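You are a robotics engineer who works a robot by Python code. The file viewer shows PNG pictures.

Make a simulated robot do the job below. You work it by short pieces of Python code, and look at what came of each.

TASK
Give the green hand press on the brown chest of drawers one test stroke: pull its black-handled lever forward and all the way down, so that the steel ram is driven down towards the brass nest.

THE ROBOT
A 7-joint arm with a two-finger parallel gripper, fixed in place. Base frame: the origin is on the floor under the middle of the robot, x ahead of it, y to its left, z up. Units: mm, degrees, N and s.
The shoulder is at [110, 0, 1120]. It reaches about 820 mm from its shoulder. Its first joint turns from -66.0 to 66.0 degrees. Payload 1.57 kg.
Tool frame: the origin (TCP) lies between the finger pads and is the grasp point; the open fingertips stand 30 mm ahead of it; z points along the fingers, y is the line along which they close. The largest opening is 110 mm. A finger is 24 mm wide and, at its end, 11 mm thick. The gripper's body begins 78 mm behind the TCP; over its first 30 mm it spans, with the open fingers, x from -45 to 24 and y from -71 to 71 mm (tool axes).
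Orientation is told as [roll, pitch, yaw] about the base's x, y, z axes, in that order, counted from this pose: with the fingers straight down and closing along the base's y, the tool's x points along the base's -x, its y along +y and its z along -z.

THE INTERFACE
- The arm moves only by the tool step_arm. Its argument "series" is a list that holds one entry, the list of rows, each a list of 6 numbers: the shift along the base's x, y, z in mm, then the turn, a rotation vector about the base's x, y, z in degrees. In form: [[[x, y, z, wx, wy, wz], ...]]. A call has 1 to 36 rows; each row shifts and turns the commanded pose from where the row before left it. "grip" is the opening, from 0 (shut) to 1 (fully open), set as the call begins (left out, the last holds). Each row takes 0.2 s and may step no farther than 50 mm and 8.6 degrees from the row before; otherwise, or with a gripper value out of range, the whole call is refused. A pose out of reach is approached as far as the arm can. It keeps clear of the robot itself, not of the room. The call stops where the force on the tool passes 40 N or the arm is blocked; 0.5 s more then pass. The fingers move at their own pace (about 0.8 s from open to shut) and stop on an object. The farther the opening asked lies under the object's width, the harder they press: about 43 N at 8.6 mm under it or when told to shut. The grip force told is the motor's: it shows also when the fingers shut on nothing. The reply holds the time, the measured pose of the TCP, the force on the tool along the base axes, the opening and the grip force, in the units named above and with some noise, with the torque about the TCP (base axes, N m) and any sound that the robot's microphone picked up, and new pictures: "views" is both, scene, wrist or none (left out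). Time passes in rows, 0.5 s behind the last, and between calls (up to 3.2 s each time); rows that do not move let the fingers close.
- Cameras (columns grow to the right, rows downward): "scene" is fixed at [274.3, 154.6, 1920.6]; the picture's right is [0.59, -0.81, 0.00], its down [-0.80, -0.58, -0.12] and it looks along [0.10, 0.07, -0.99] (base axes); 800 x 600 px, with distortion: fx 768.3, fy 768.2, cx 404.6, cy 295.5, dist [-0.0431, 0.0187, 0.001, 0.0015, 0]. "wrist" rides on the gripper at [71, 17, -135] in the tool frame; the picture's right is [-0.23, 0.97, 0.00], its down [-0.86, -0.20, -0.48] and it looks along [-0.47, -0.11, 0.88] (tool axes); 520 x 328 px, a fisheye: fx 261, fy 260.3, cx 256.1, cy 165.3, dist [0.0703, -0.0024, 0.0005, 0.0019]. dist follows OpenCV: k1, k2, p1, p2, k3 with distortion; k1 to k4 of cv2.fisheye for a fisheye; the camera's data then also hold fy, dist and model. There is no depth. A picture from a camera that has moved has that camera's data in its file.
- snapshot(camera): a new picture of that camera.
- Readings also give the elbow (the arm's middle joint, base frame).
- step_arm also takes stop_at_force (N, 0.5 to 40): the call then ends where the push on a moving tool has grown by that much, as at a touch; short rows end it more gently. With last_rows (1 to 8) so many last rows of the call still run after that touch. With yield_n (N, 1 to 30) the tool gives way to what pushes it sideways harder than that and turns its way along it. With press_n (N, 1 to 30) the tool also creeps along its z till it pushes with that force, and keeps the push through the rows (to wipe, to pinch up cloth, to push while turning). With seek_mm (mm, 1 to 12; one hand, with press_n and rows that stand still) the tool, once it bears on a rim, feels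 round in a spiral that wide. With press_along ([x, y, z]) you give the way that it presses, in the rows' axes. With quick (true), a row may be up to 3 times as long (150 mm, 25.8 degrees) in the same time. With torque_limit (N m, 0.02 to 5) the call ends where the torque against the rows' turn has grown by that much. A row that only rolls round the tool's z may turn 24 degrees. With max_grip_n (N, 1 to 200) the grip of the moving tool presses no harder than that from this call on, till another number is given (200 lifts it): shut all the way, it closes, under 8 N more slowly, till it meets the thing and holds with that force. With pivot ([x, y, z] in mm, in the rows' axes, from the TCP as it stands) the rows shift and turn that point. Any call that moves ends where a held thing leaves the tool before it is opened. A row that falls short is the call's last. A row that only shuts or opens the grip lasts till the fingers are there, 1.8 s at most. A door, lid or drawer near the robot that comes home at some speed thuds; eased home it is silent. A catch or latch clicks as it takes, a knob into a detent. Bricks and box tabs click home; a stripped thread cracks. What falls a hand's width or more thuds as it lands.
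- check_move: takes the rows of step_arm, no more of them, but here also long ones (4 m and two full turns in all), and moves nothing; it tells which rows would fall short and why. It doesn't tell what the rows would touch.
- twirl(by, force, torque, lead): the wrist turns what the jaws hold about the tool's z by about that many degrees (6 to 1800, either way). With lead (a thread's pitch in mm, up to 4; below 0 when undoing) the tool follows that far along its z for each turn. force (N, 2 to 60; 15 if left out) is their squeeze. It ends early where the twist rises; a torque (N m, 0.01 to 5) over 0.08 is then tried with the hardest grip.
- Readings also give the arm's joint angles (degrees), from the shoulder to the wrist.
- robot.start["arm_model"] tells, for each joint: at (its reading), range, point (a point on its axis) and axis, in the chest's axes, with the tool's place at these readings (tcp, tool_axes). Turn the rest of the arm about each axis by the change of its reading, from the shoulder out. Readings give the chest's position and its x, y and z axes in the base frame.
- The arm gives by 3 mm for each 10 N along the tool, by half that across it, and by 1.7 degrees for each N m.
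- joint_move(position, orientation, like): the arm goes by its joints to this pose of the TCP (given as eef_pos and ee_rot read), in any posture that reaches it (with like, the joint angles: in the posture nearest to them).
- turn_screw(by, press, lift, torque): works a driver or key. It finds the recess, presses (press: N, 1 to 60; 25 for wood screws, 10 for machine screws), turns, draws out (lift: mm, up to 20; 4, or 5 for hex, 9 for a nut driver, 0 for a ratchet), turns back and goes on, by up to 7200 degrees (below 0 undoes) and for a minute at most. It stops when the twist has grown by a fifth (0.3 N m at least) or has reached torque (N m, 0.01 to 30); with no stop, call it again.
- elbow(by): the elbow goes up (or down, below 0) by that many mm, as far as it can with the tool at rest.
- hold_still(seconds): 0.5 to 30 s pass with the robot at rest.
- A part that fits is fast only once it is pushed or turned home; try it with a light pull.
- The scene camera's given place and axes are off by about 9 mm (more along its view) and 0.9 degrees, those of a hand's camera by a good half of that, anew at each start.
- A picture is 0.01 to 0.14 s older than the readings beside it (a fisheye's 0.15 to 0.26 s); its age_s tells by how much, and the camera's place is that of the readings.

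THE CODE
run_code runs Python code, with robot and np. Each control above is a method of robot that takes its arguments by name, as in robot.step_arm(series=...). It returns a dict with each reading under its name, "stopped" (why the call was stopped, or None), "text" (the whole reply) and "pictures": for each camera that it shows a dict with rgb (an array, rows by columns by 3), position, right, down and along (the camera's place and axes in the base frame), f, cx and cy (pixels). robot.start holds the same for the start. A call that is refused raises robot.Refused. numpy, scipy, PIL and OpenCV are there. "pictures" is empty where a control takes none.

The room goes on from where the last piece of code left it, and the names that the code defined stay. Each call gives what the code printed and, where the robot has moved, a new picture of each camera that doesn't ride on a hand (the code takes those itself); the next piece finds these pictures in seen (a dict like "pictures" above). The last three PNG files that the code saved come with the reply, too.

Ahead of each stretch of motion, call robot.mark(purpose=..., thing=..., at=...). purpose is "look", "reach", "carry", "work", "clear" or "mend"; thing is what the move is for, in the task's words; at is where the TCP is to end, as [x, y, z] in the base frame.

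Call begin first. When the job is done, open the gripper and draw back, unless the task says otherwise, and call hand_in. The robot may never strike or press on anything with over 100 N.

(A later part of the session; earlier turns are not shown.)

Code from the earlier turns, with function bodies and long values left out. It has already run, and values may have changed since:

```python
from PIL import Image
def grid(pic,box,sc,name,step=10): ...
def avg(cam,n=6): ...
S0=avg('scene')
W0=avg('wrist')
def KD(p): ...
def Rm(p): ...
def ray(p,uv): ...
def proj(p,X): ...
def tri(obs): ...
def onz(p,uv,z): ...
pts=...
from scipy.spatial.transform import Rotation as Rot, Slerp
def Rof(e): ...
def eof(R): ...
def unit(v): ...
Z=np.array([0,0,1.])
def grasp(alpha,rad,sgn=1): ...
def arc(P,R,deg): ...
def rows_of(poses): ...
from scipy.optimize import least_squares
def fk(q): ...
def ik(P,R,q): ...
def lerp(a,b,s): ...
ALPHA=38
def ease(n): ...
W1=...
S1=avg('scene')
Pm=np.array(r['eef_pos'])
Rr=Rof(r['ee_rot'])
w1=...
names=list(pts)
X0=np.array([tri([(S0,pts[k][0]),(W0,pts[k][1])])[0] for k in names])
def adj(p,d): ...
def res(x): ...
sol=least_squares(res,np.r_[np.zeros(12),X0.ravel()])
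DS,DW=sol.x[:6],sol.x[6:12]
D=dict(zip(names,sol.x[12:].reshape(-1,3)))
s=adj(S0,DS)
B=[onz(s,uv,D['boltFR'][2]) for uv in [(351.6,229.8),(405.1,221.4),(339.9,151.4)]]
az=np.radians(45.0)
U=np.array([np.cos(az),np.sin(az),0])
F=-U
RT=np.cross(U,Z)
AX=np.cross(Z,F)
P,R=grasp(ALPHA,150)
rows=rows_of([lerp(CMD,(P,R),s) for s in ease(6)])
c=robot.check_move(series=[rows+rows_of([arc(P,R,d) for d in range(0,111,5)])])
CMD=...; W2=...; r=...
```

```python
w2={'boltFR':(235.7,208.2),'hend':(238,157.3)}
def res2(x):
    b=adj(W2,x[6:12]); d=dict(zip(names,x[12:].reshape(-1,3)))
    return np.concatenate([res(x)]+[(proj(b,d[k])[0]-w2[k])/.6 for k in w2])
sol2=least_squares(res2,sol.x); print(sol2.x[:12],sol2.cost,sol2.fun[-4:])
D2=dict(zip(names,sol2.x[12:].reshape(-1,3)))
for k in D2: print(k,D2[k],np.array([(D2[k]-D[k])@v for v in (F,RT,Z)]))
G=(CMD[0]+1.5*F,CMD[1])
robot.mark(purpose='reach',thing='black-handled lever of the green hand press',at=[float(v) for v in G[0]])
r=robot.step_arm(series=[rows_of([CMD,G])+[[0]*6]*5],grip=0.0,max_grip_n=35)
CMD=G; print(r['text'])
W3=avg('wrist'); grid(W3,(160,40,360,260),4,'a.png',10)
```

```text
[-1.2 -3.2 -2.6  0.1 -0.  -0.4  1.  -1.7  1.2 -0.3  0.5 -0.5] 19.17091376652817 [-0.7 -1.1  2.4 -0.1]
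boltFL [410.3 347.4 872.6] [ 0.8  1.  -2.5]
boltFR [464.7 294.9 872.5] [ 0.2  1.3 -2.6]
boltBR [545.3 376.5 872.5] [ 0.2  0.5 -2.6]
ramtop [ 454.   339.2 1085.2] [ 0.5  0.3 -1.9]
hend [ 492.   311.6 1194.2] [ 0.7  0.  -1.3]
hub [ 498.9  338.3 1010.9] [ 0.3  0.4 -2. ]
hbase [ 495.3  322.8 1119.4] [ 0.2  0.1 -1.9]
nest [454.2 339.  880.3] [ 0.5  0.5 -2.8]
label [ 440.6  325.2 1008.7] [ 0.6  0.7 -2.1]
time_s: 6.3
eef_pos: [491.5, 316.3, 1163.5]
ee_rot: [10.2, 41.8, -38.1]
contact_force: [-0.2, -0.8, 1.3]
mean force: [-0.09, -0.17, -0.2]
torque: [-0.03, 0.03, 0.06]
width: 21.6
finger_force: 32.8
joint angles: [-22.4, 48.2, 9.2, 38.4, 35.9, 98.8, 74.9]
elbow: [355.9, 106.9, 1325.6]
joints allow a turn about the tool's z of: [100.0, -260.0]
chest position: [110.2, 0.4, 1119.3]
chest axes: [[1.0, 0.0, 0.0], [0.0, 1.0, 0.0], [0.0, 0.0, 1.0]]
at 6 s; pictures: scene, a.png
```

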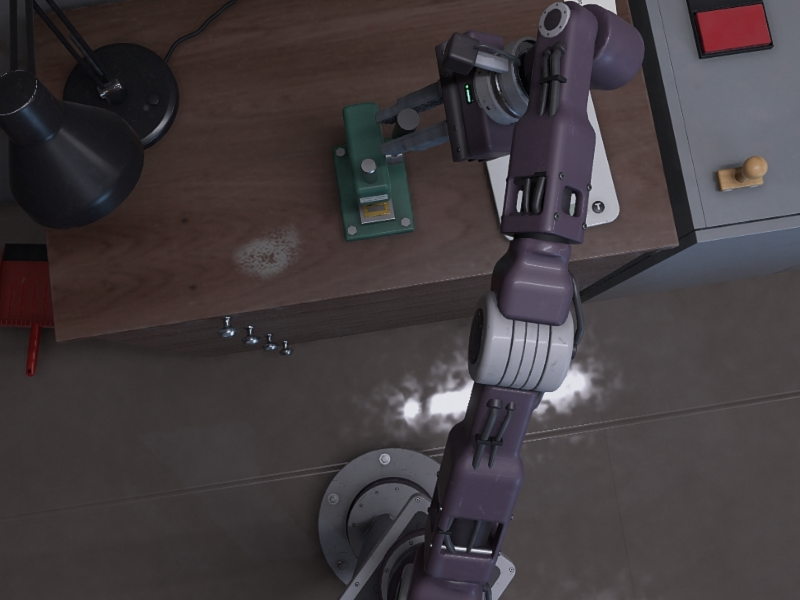

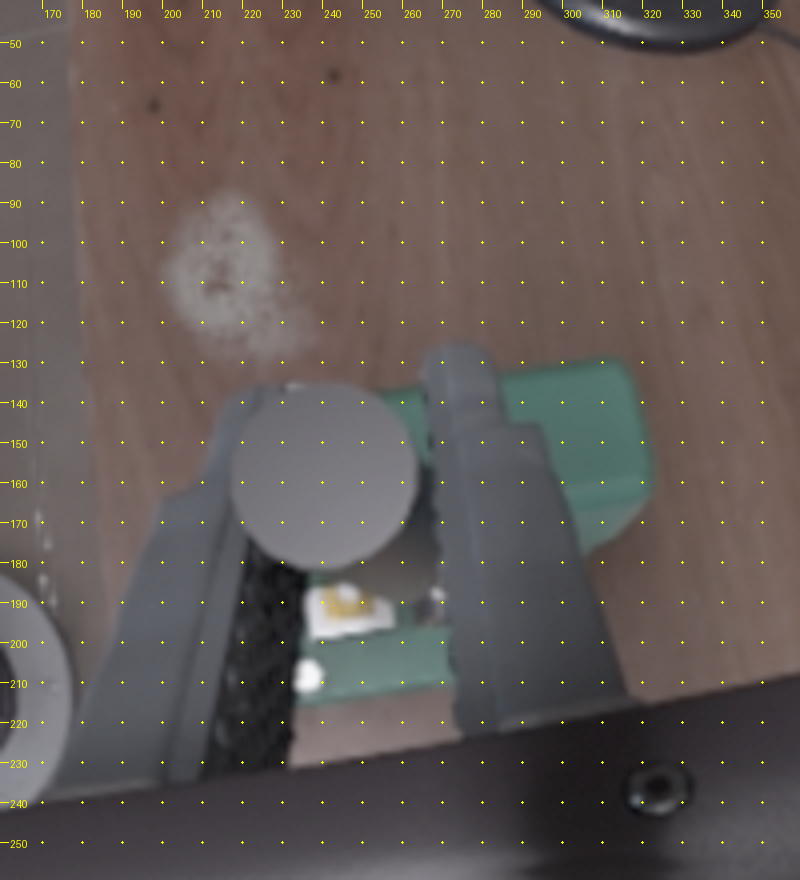

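```python
HUB=(D['hub']+D2['hub'])/2
G0m=np.array(r['eef_pos']); LOG=[]
def report(r):
    p=np.array(r['eef_pos']); d=p-HUB; th=np.arctan2(d@F,d@Z); rad=np.sin(th)*F+np.cos(th)*Z; tan=np.cross(AX,rad)
    f=np.array(r.get('mean force',r['contact_force'])); t=np.array(r['torque'])
    rot=Rot.from_matrix(Rof(r['ee_rot'])@G[1].T).as_rotvec(degrees=True)
    print('theta %.1f radius %.1f lat %.1f handturn %.1f | F tan %.1f rad %.1f lat %.1f | M ax %.2f rad %.2f tan %.2f'%(np.degrees(th),d@rad,d@RT,rot@AX,f@tan,f@rad,f@RT,t@AX,t@rad,t@tan)); LOG.append(r)
degs=[0,1,2.5]+list(np.arange(4.5,44.6,2))
poses=[arc(*G,d) for d in degs]
robot.mark(purpose='work',thing='black-handled lever of the green hand press',at=[float(v) for v in poses[-1][0]])
r=robot.step_arm(series=[rows_of(poses)],stop_at_force=25)
print(r['text']); report(r); CMD=poses[-1]; DEG=degs[-1]
W4=avg('wrist'); grid(W4,(130,40,390,260),4,'a.png',20)
```

```text
time_s: 11.5
eef_pos: [421.0, 246.0, 1105.1]
ee_rot: [59.6, 24.8, -9.7]
contact_force: [-4.3, 0.5, 2.0]
torque: [-0.01, 0.19, 0.06]
width: 21.6
finger_force: 31.8
joint angles: [2.1, 27.5, 14.7, 110.9, 69.9, 61.0, -12.9]
elbow: [289.6, -2.0, 1403.3]
joints allow a turn about the tool's z of: [190.0, -290.0]
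chest position: [110.1, 0.4, 1119.3]
chest axes: [[1.0, 0.0, 0.0001], [0.0, 1.0, 0.0], [-0.0001, 0.0, 1.0]]
theta 52.3 radius 152.4 lat 10.3 handturn 44.2 | F tan 0.1 rad 3.3 lat -3.4 | M ax -0.14 rad -0.06 tan -0.13
at 12 s; pictures: scene, a.png
```

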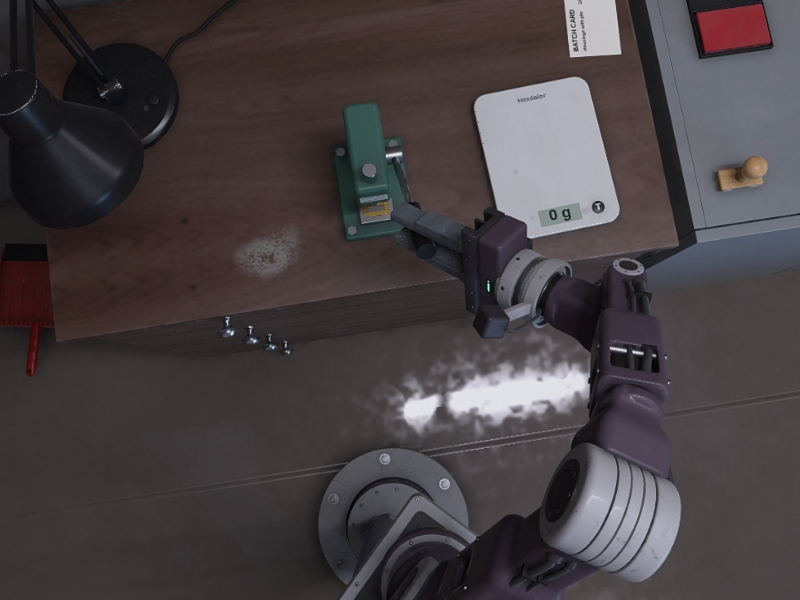

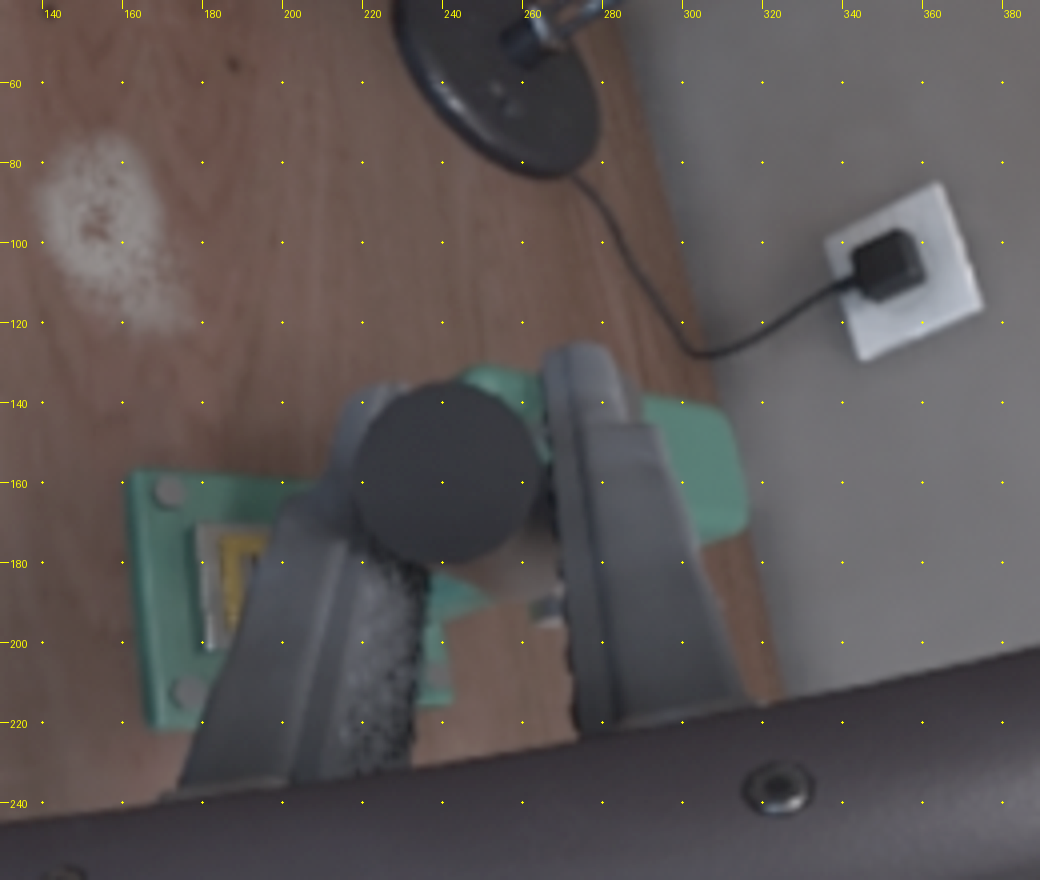

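```python
degs=list(np.arange(DEG,102.6,2))
n=len(degs)-1
def arc2(d,s):
    p,Rr_=arc(*G,d); th=np.radians(d+7.8)
    return p+s*(1.2*(np.sin(th)*F+np.cos(th)*Z)-1.0*RT),Rr_
poses=[arc2(d,i/n) for i,d in enumerate(degs)]
rows=rows_of(poses)
c=robot.check_move(series=[rows]); print(c['text'])
if not c.get('would fall short'):
    robot.mark(purpose='work',thing='black-handled lever of the green hand press',at=[float(v) for v in poses[-1][0]])
    r=robot.step_arm(series=[rows],stop_at_force=12)
    print(r['text']); report(r); CMD=poses[-1]; DEG=degs[-1]
    W5=avg('wrist'); grid(W5,(0,0,520,328),2,'a.png',20)
```

```text
every row is in reach
time_s: 18.4
eef_pos: [401.6, 227.1, 962.3]
ee_rot: [103.3, -12.1, -3.9]
contact_force: [0.3, 0.8, 0.6]
torque: [-0.14, 0.09, -0.02]
width: 21.6
finger_force: 31.9
joint angles: [17.9, 83.7, 21.5, 106.4, 77.4, 80.1, -106.6]
elbow: [436.5, -93.1, 1131.7]
joints allow a turn about the tool's z of: [280.0, -130.0]
chest position: [110.2, 0.4, 1119.3]
chest axes: [[1.0, 0.0, 0.0], [0.0, 1.0, 0.0], [0.0, 0.0, 1.0]]
heard: thud
stopped in row 29: the force on the tool changed by as much as was asked; the commanded pose now lies on the row's line, as far along as the tool got
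theta 108.6 radius 155.7 lat 10.0 handturn 100.6 | F tan -0.3 rad -0.9 lat -0.4 | M ax -0.16 rad 0.04 tan 0.01
at 18 s; pictures: scene, a.png
```

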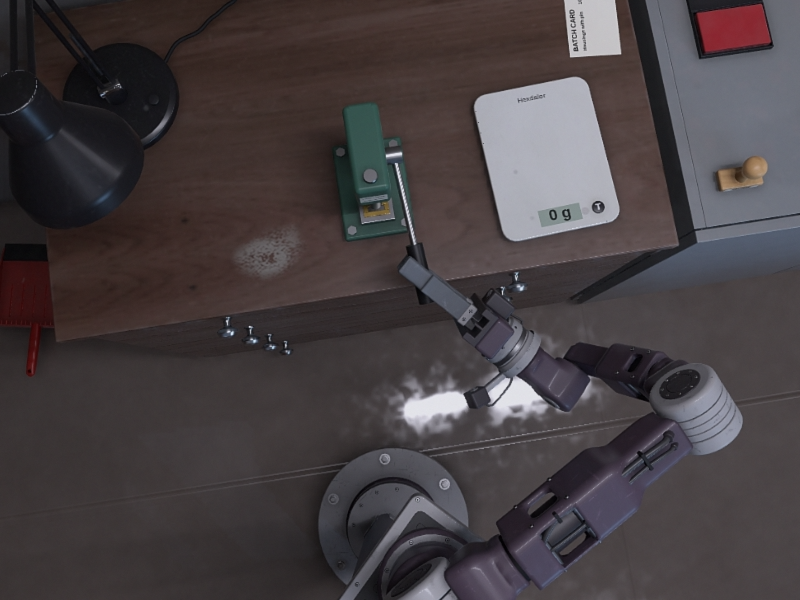

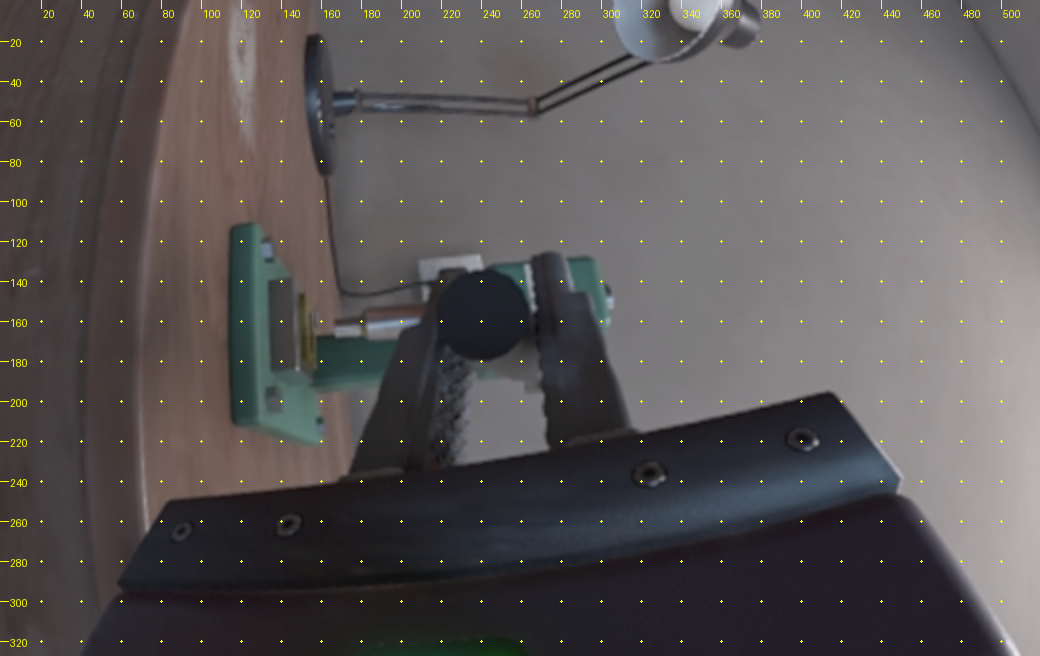

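```python
Pm5=np.array(r['eef_pos']);R5=Rof(r['ee_rot'])
s=adj(S0,DS)
for uv in [(400,288),(500,274)]:
    X=onz(s,uv,858); print('edge f',(X-HUB)@F)
for zt in(-78,-108):
  for xt in(-45,24):
    X=Pm5+R5@np.array([xt,-71,zt]); print('body',xt,zt,'f',round((X-HUB)@F),'r',round((X-HUB)@RT),'z',round(X[2]))
print('knob',tri([(s,(519,287)),(adj(W0,DW),(296,108.5))]))
b=adj(W5,DW)
for z in (858,872,883,890,900,910,1040,1050): print(z,proj(b,[454.2,339.5,z]))
grid(W5,(100,100,320,230),5,'a.png',10)
S5=avg('scene'); grid(S5,(320,120,560,400),4,'b.png',20)
```

```text
edge f 144.1351234831763
edge f 146.4679641831734
body -45 -78 f 152 r 96 z 887
body 24 -78 f 196 r 45 z 872
body -45 -108 f 173 r 116 z 880
body 24 -108 f 217 r 66 z 865
knob (array([502. , 111.3, 762.9]), [1.9, 1.9])
858 [[131.5 168.2]]
872 [[144.5 166.6]]
883 [[154.7 165.4]]
890 [[161.3 164.6]]
900 [[170.8 163.5]]
910 [[180.3 162.4]]
1040 [[298.6 149.1]]
1050 [[306.7 148.2]]
at 18 s; pictures: a.png, b.png
```

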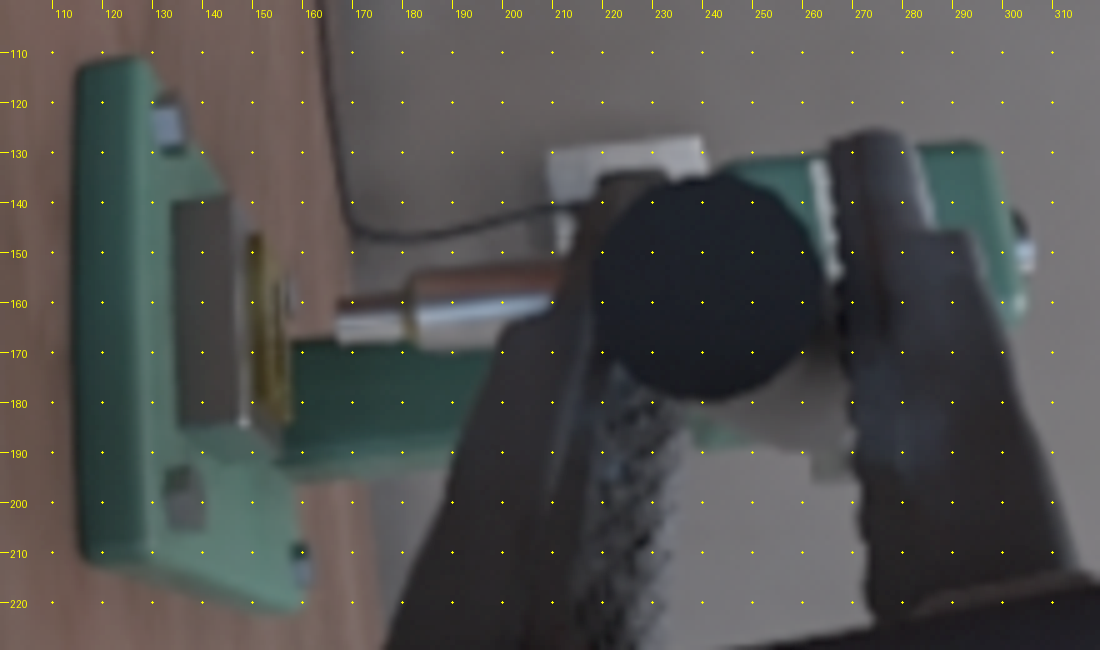

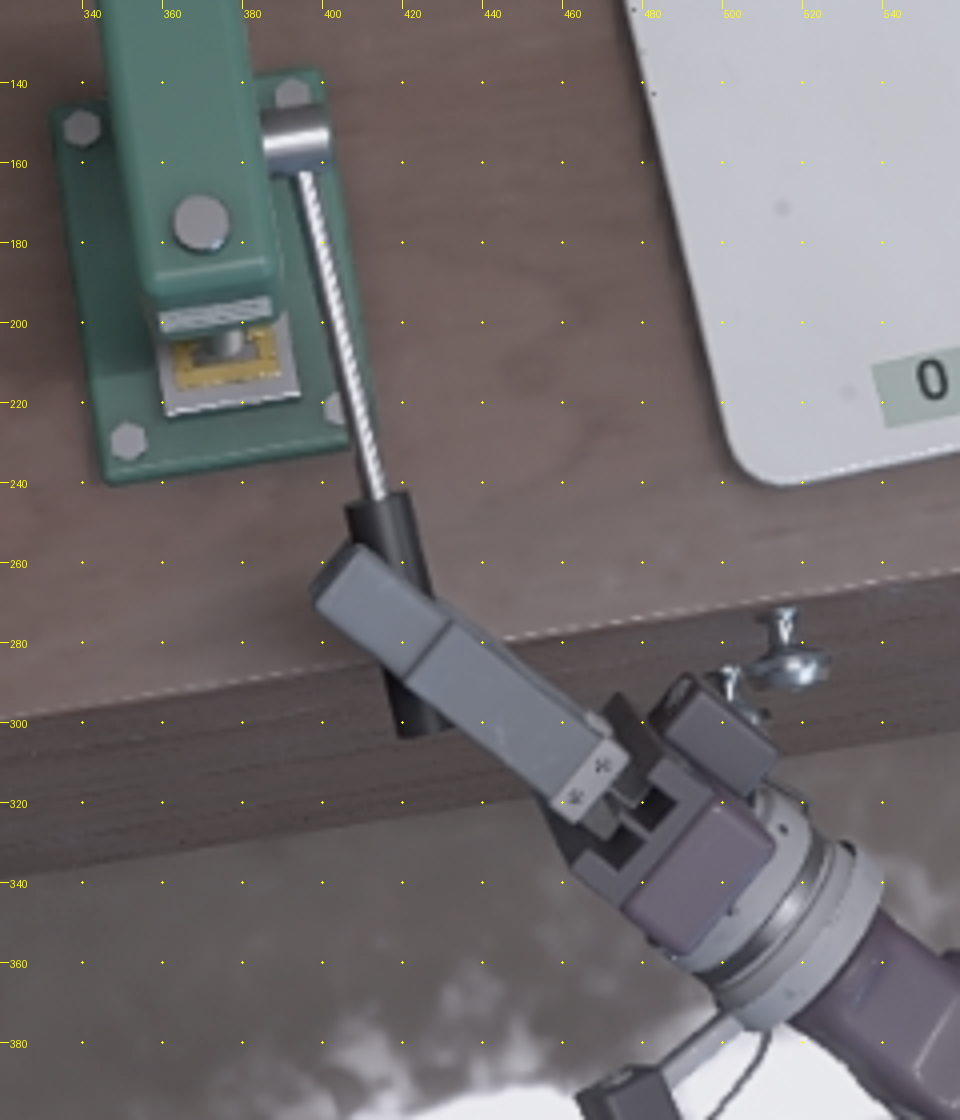

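```python
now=(Pm5,R5)
poses=[arc(*now,d) for d in (0,.4,.8,1.2)]
robot.mark(purpose='work',thing='black-handled lever of the green hand press',at=[float(v) for v in poses[-1][0]])
r=robot.step_arm(series=[rows_of(poses)+[[0]*6]*2],stop_at_force=22)
print(r['text']); report(r)
W6=avg('wrist'); grid(W6,(100,100,320,230),5,'a.png',10)
b=adj(W6,DW)
for z in (883,890,900,1040,1050): print(z,proj(b,[454.2,339.5,z]))
```

```text
time_s: 19.6
eef_pos: [401.6, 227.1, 962.3]
ee_rot: [103.7, -12.0, -4.0]
contact_force: [-2.4, -3.7, 13.7]
mean force: [-2.77, -3.39, 14.34]
torque: [-0.74, 0.55, -0.07]
width: 21.6
finger_force: 32.3
joint angles: [17.9, 83.9, 21.6, 106.2, 77.3, 80.3, -106.6]
elbow: [432.9, -94.7, 1132.9]
joints allow a turn about the tool's z of: [280.0, -130.0]
chest position: [110.0, 0.3, 1119.3]
chest axes: [[1.0, 0.0, 0.0002], [0.0, 1.0, 0.0001], [-0.0002, -0.0001, 1.0]]
theta 108.6 radius 155.7 lat 10.0 handturn 100.9 | F tan -15.0 rad -0.4 lat 0.4 | M ax -0.91 rad 0.15 tan 0.02
883 [[153.8 166. ]]
890 [[160.4 165.2]]
900 [[169.9 164. ]]
1040 [[297.7 149.2]]
1050 [[305.9 148.3]]
at 20 s; pictures: scene, a.png
```

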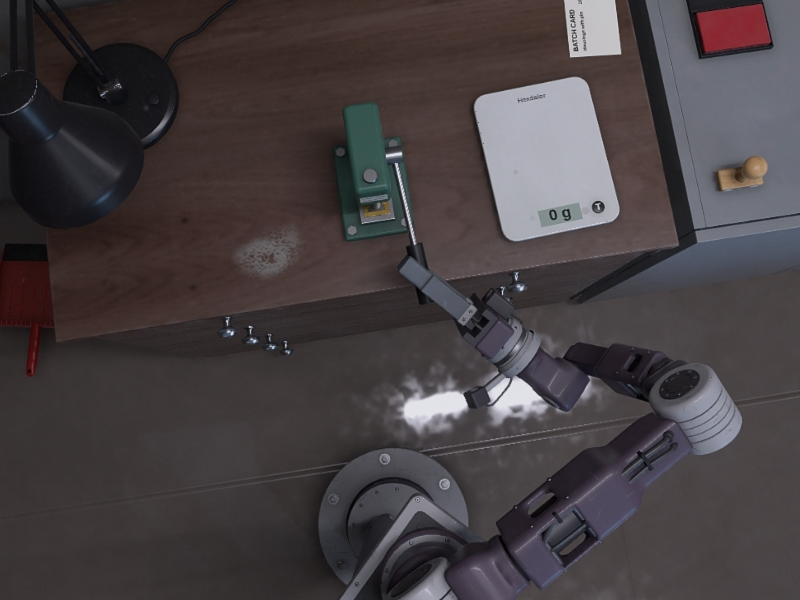

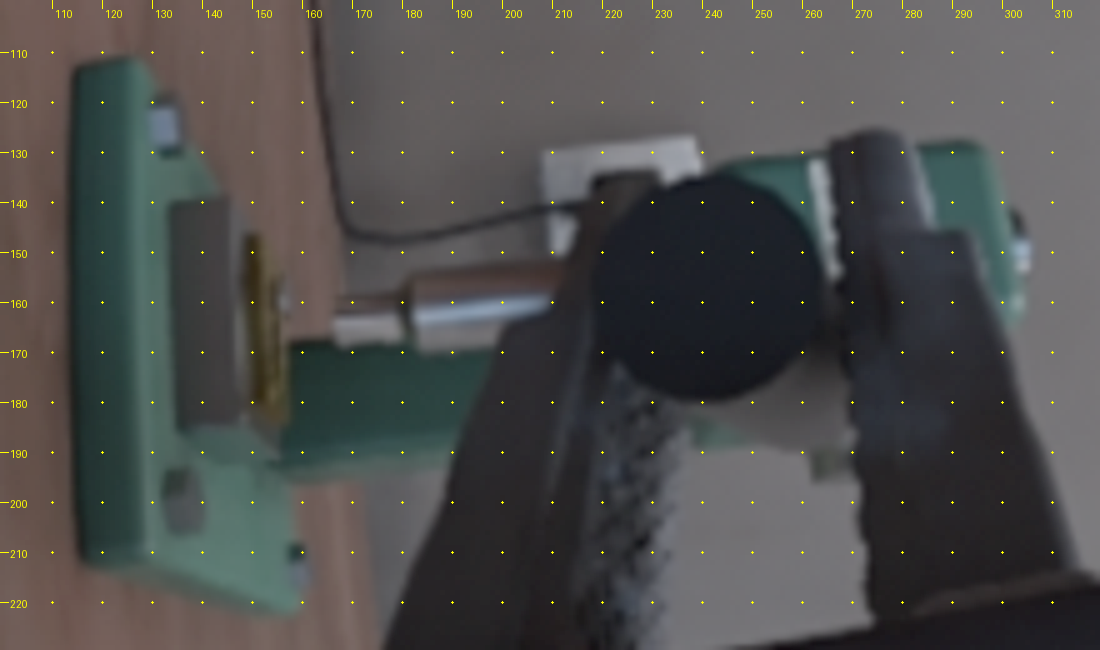

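```python
poses=[arc(*now,d) for d in (1.2,.7,.3)]
robot.mark(purpose='clear',thing='black-handled lever of the green hand press',at=[float(v) for v in poses[-1][0]])
r=robot.step_arm(series=[rows_of(poses)],grip=0.52)
CMD=poses[-1]
print(r['text']); report(r)
W7=avg('wrist'); grid(W7,(100,100,320,230),5,'a.png',10)
```

```text
time_s: 20.5
eef_pos: [402.5, 226.9, 960.0]
ee_rot: [103.8, -12.3, -4.0]
contact_force: [0.1, 0.4, 1.4]
torque: [-0.04, 0.02, 0.04]
width: 56.7
finger_force: 0.8
joint angles: [17.9, 84.1, 21.6, 105.9, 77.1, 80.3, -106.8]
elbow: [434.0, -92.7, 1129.7]
joints allow a turn about the tool's z of: [280.0, -130.0]
chest position: [110.2, 0.4, 1119.3]
chest axes: [[1.0, 0.0, 0.0], [0.0, 1.0, 0.0], [0.0, 0.0, 1.0]]
theta 109.4 radius 156.0 lat 10.8 handturn 101.1 | F tan -1.2 rad -0.8 lat -0.2 | M ax -0.04 rad 0.00 tan -0.04
at 21 s; pictures: scene, a.png
```

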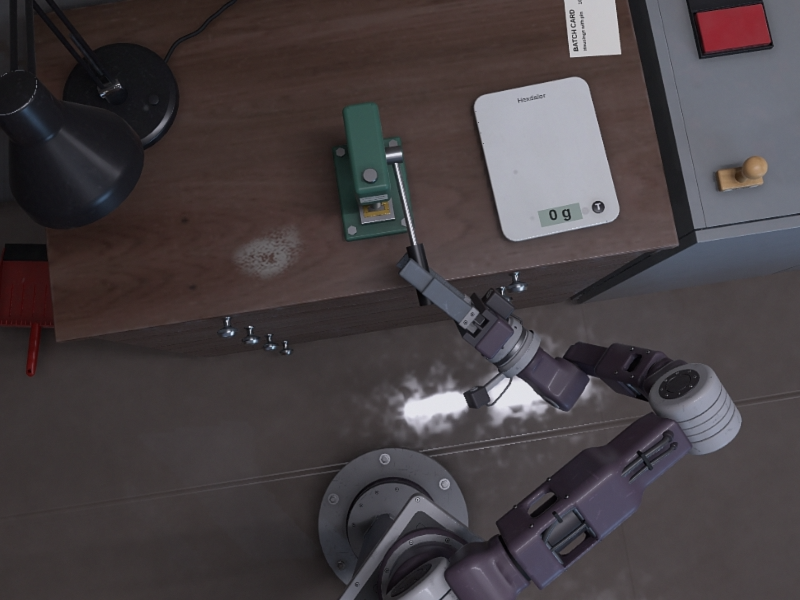

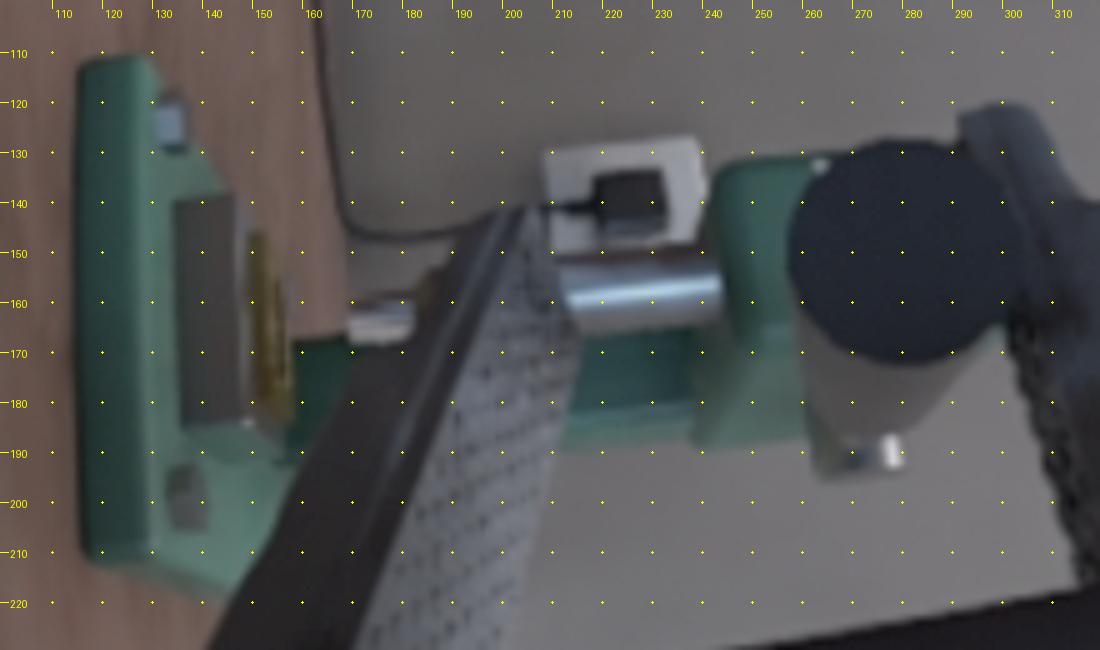

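```python
r=robot.hold_still(seconds=1.0); print(r['text']); report(r)
W8=avg('wrist'); grid(W8,(100,100,340,230),4,'a.png',10)
```

```text
time_s: 21.5
eef_pos: [402.5, 226.9, 960.1]
ee_rot: [103.8, -12.4, -4.0]
contact_force: [0.7, -0.1, 1.2]
mean force: [0.56, 0.18, 1.43]
torque: [-0.07, 0.06, 0.0]
width: 56.7
finger_force: 0.6
joint angles: [17.9, 84.2, 21.7, 105.9, 77.1, 80.4, -106.8]
elbow: [434.0, -92.7, 1129.7]
chest position: [110.2, 0.4, 1119.3]
chest axes: [[1.0, 0.0, 0.0], [0.0, 1.0, 0.0], [0.0, 0.0, 1.0]]
theta 109.4 radius 156.0 lat 10.8 handturn 101.2 | F tan -1.2 rad -1.0 lat 0.3 | M ax -0.09 rad 0.01 tan -0.00
at 22 s; pictures: scene, a.png
```

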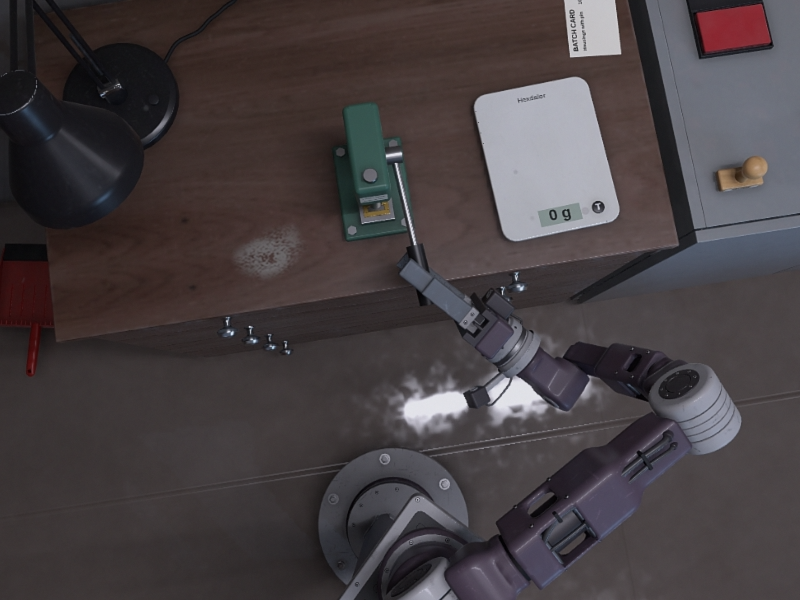

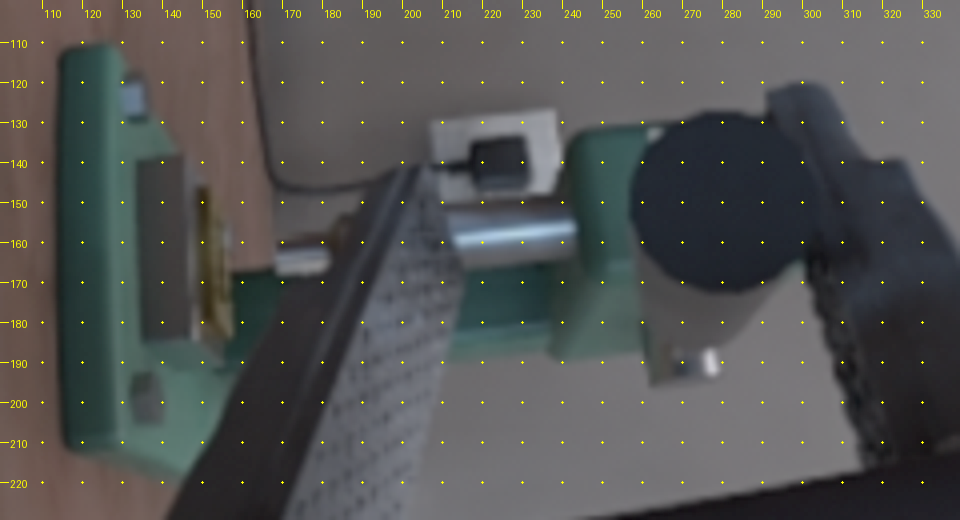

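```python
A0=arc(*CMD,-101.2)   # present commanded pose, taken back to the top of the arc
n=30; t=np.linspace(0,1,n+1)
v=np.minimum(1,np.minimum((np.arange(n)+1)/4,(n-np.arange(n)+1)/9)); sv=np.r_[0,np.cumsum(v)]/v.sum()
poses=[arc(*lerp(A0,G,s),101.2+(3-101.2)*s) for s in sv]
rows=rows_of(poses)
end=poses[-1]; away=(end[0]+75*RT+12*F+0*Z,end[1])
c=robot.check_move(series=[rows+rows_of([end,away])]); print(c['text'])
c=robot.check_move(series=[rows]); print(c['text'])
if not c.get('would fall short'):
    robot.mark(purpose='work',thing='black-handled lever of the green hand press',at=[float(x) for x in end[0]])
    r=robot.step_arm(series=[rows]); CMD=end
    print(r['text']); report(r)
    W9=avg('wrist'); grid(W9,(160,40,360,260),4,'a.png',10)
```

```text
every row is in reach
every row is in reach
time_s: 28.0
eef_pos: [487.0, 310.1, 1157.8]
ee_rot: [14.1, 41.5, -35.5]
contact_force: [-0.2, 0.1, -0.5]
torque: [0.02, -0.01, 0.0]
width: 56.7
finger_force: 0.1
joint angles: [-20.4, 44.2, 10.3, 48.0, 36.2, 92.7, 69.3]
elbow: [343.3, 93.5, 1343.3]
joints allow a turn about the tool's z of: [110.0, -300.0]
chest position: [110.2, 0.4, 1119.3]
chest axes: [[1.0, 0.0, 0.0], [0.0, 1.0, 0.0], [0.0, 0.0, 1.0]]
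theta 11.1 radius 148.6 lat 11.7 handturn 3.2 | F tan 0.2 rad -0.5 lat -0.2 | M ax 0.02 rad -0.00 tan -0.01
at 28 s; pictures: scene, a.png
```

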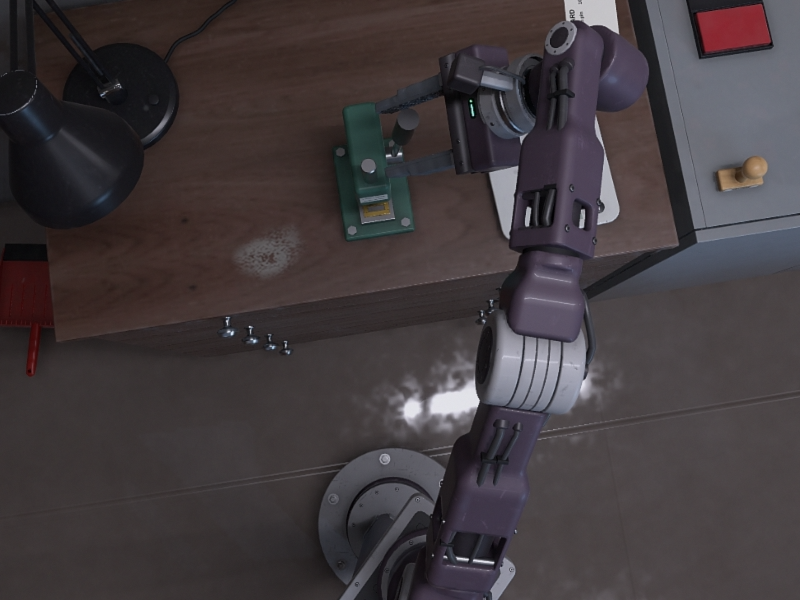

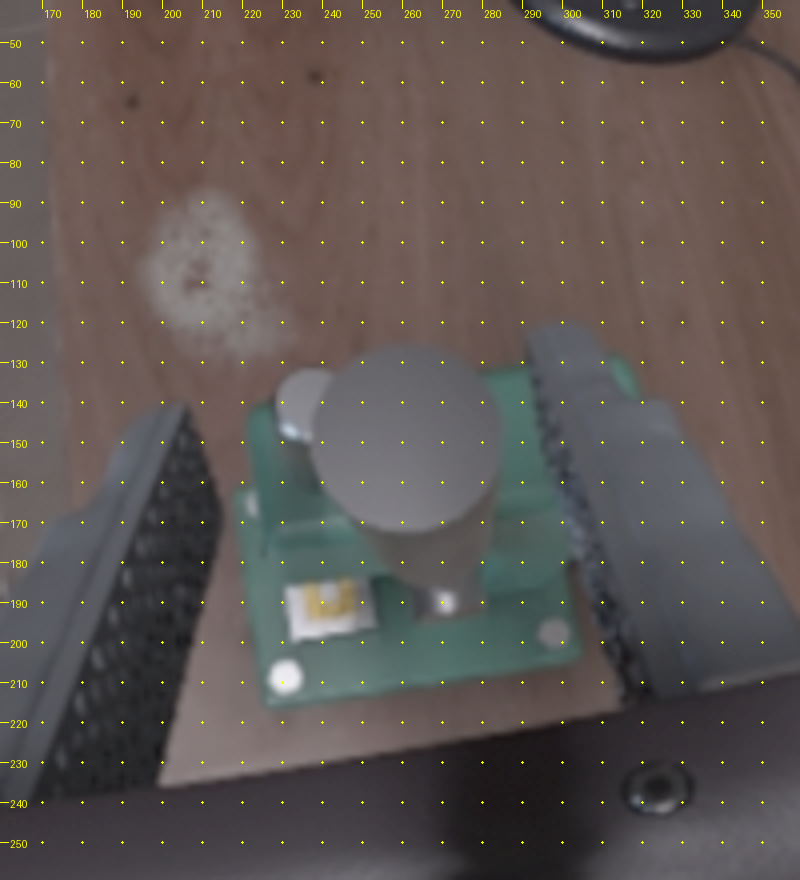

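```python
b0=CMD[0]; b1=b0+85*RT; b2=b0+115*RT+70*F+15*Z
poses=[((1-s)**2*b0+2*s*(1-s)*b1+s*s*b2,CMD[1]) for s in ease(9)]
rows=rows_of(poses)
c=robot.check_move(series=[rows]); print(c['text'])
if not c.get('would fall short'):
    robot.mark(purpose='clear',thing='black-handled lever of the green hand press',at=[float(x) for x in b2])
    r=robot.step_arm(series=[rows],grip=1.0); CMD=poses[-1]
    print(r['text'])
    W10=avg('wrist',3); Image.fromarray(W10['rgb']).resize((1040,656),Image.LANCZOS).save('a.png')
```

```text
every row is in reach
time_s: 30.3
eef_pos: [519.5, 180.0, 1173.4]
ee_rot: [14.1, 41.6, -35.7]
contact_force: [-0.3, 0.0, 0.0]
torque: [0.0, 0.01, 0.0]
width: 109.7
finger_force: 0.1
joint angles: [-5.2, 44.8, 10.6, 43.6, 34.4, 105.9, 60.4]
elbow: [363.6, 27.9, 1339.4]
joints allow a turn about the tool's z of: [120.0, -290.0]
chest position: [110.2, 0.4, 1119.3]
chest axes: [[1.0, 0.0, 0.0], [0.0, 1.0, 0.0], [0.0, 0.0, 1.0]]
at 30 s; pictures: scene, a.png
```

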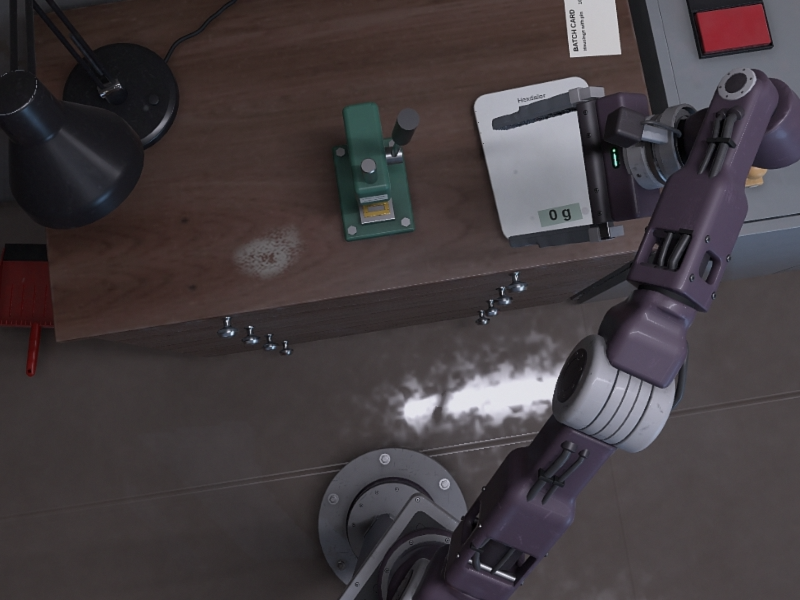

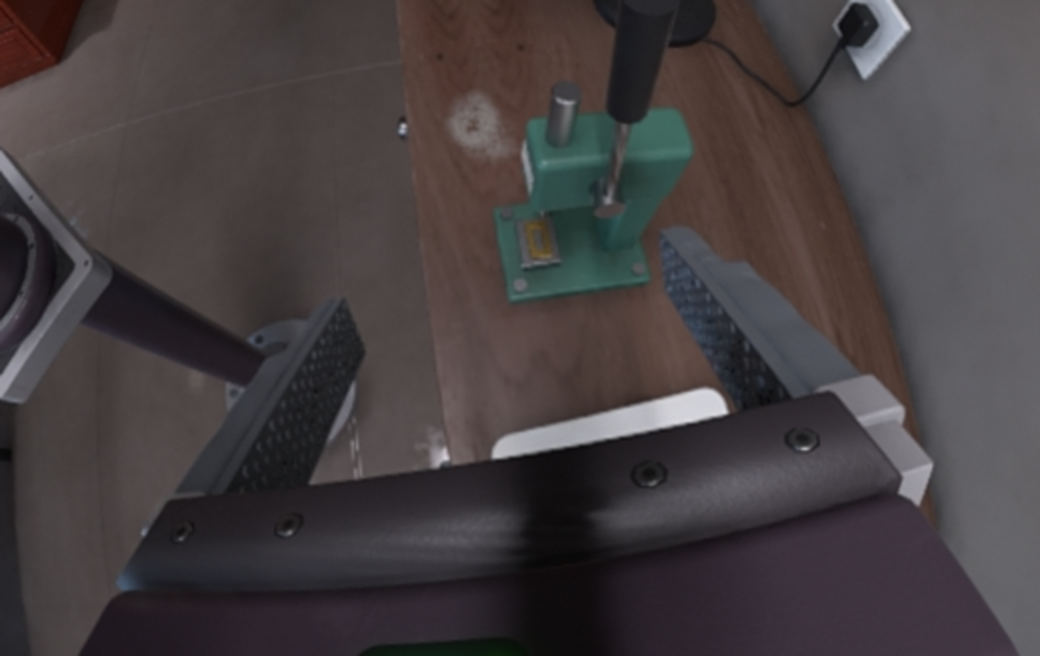

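Request:
hand_in()

```text
Handed in.
```

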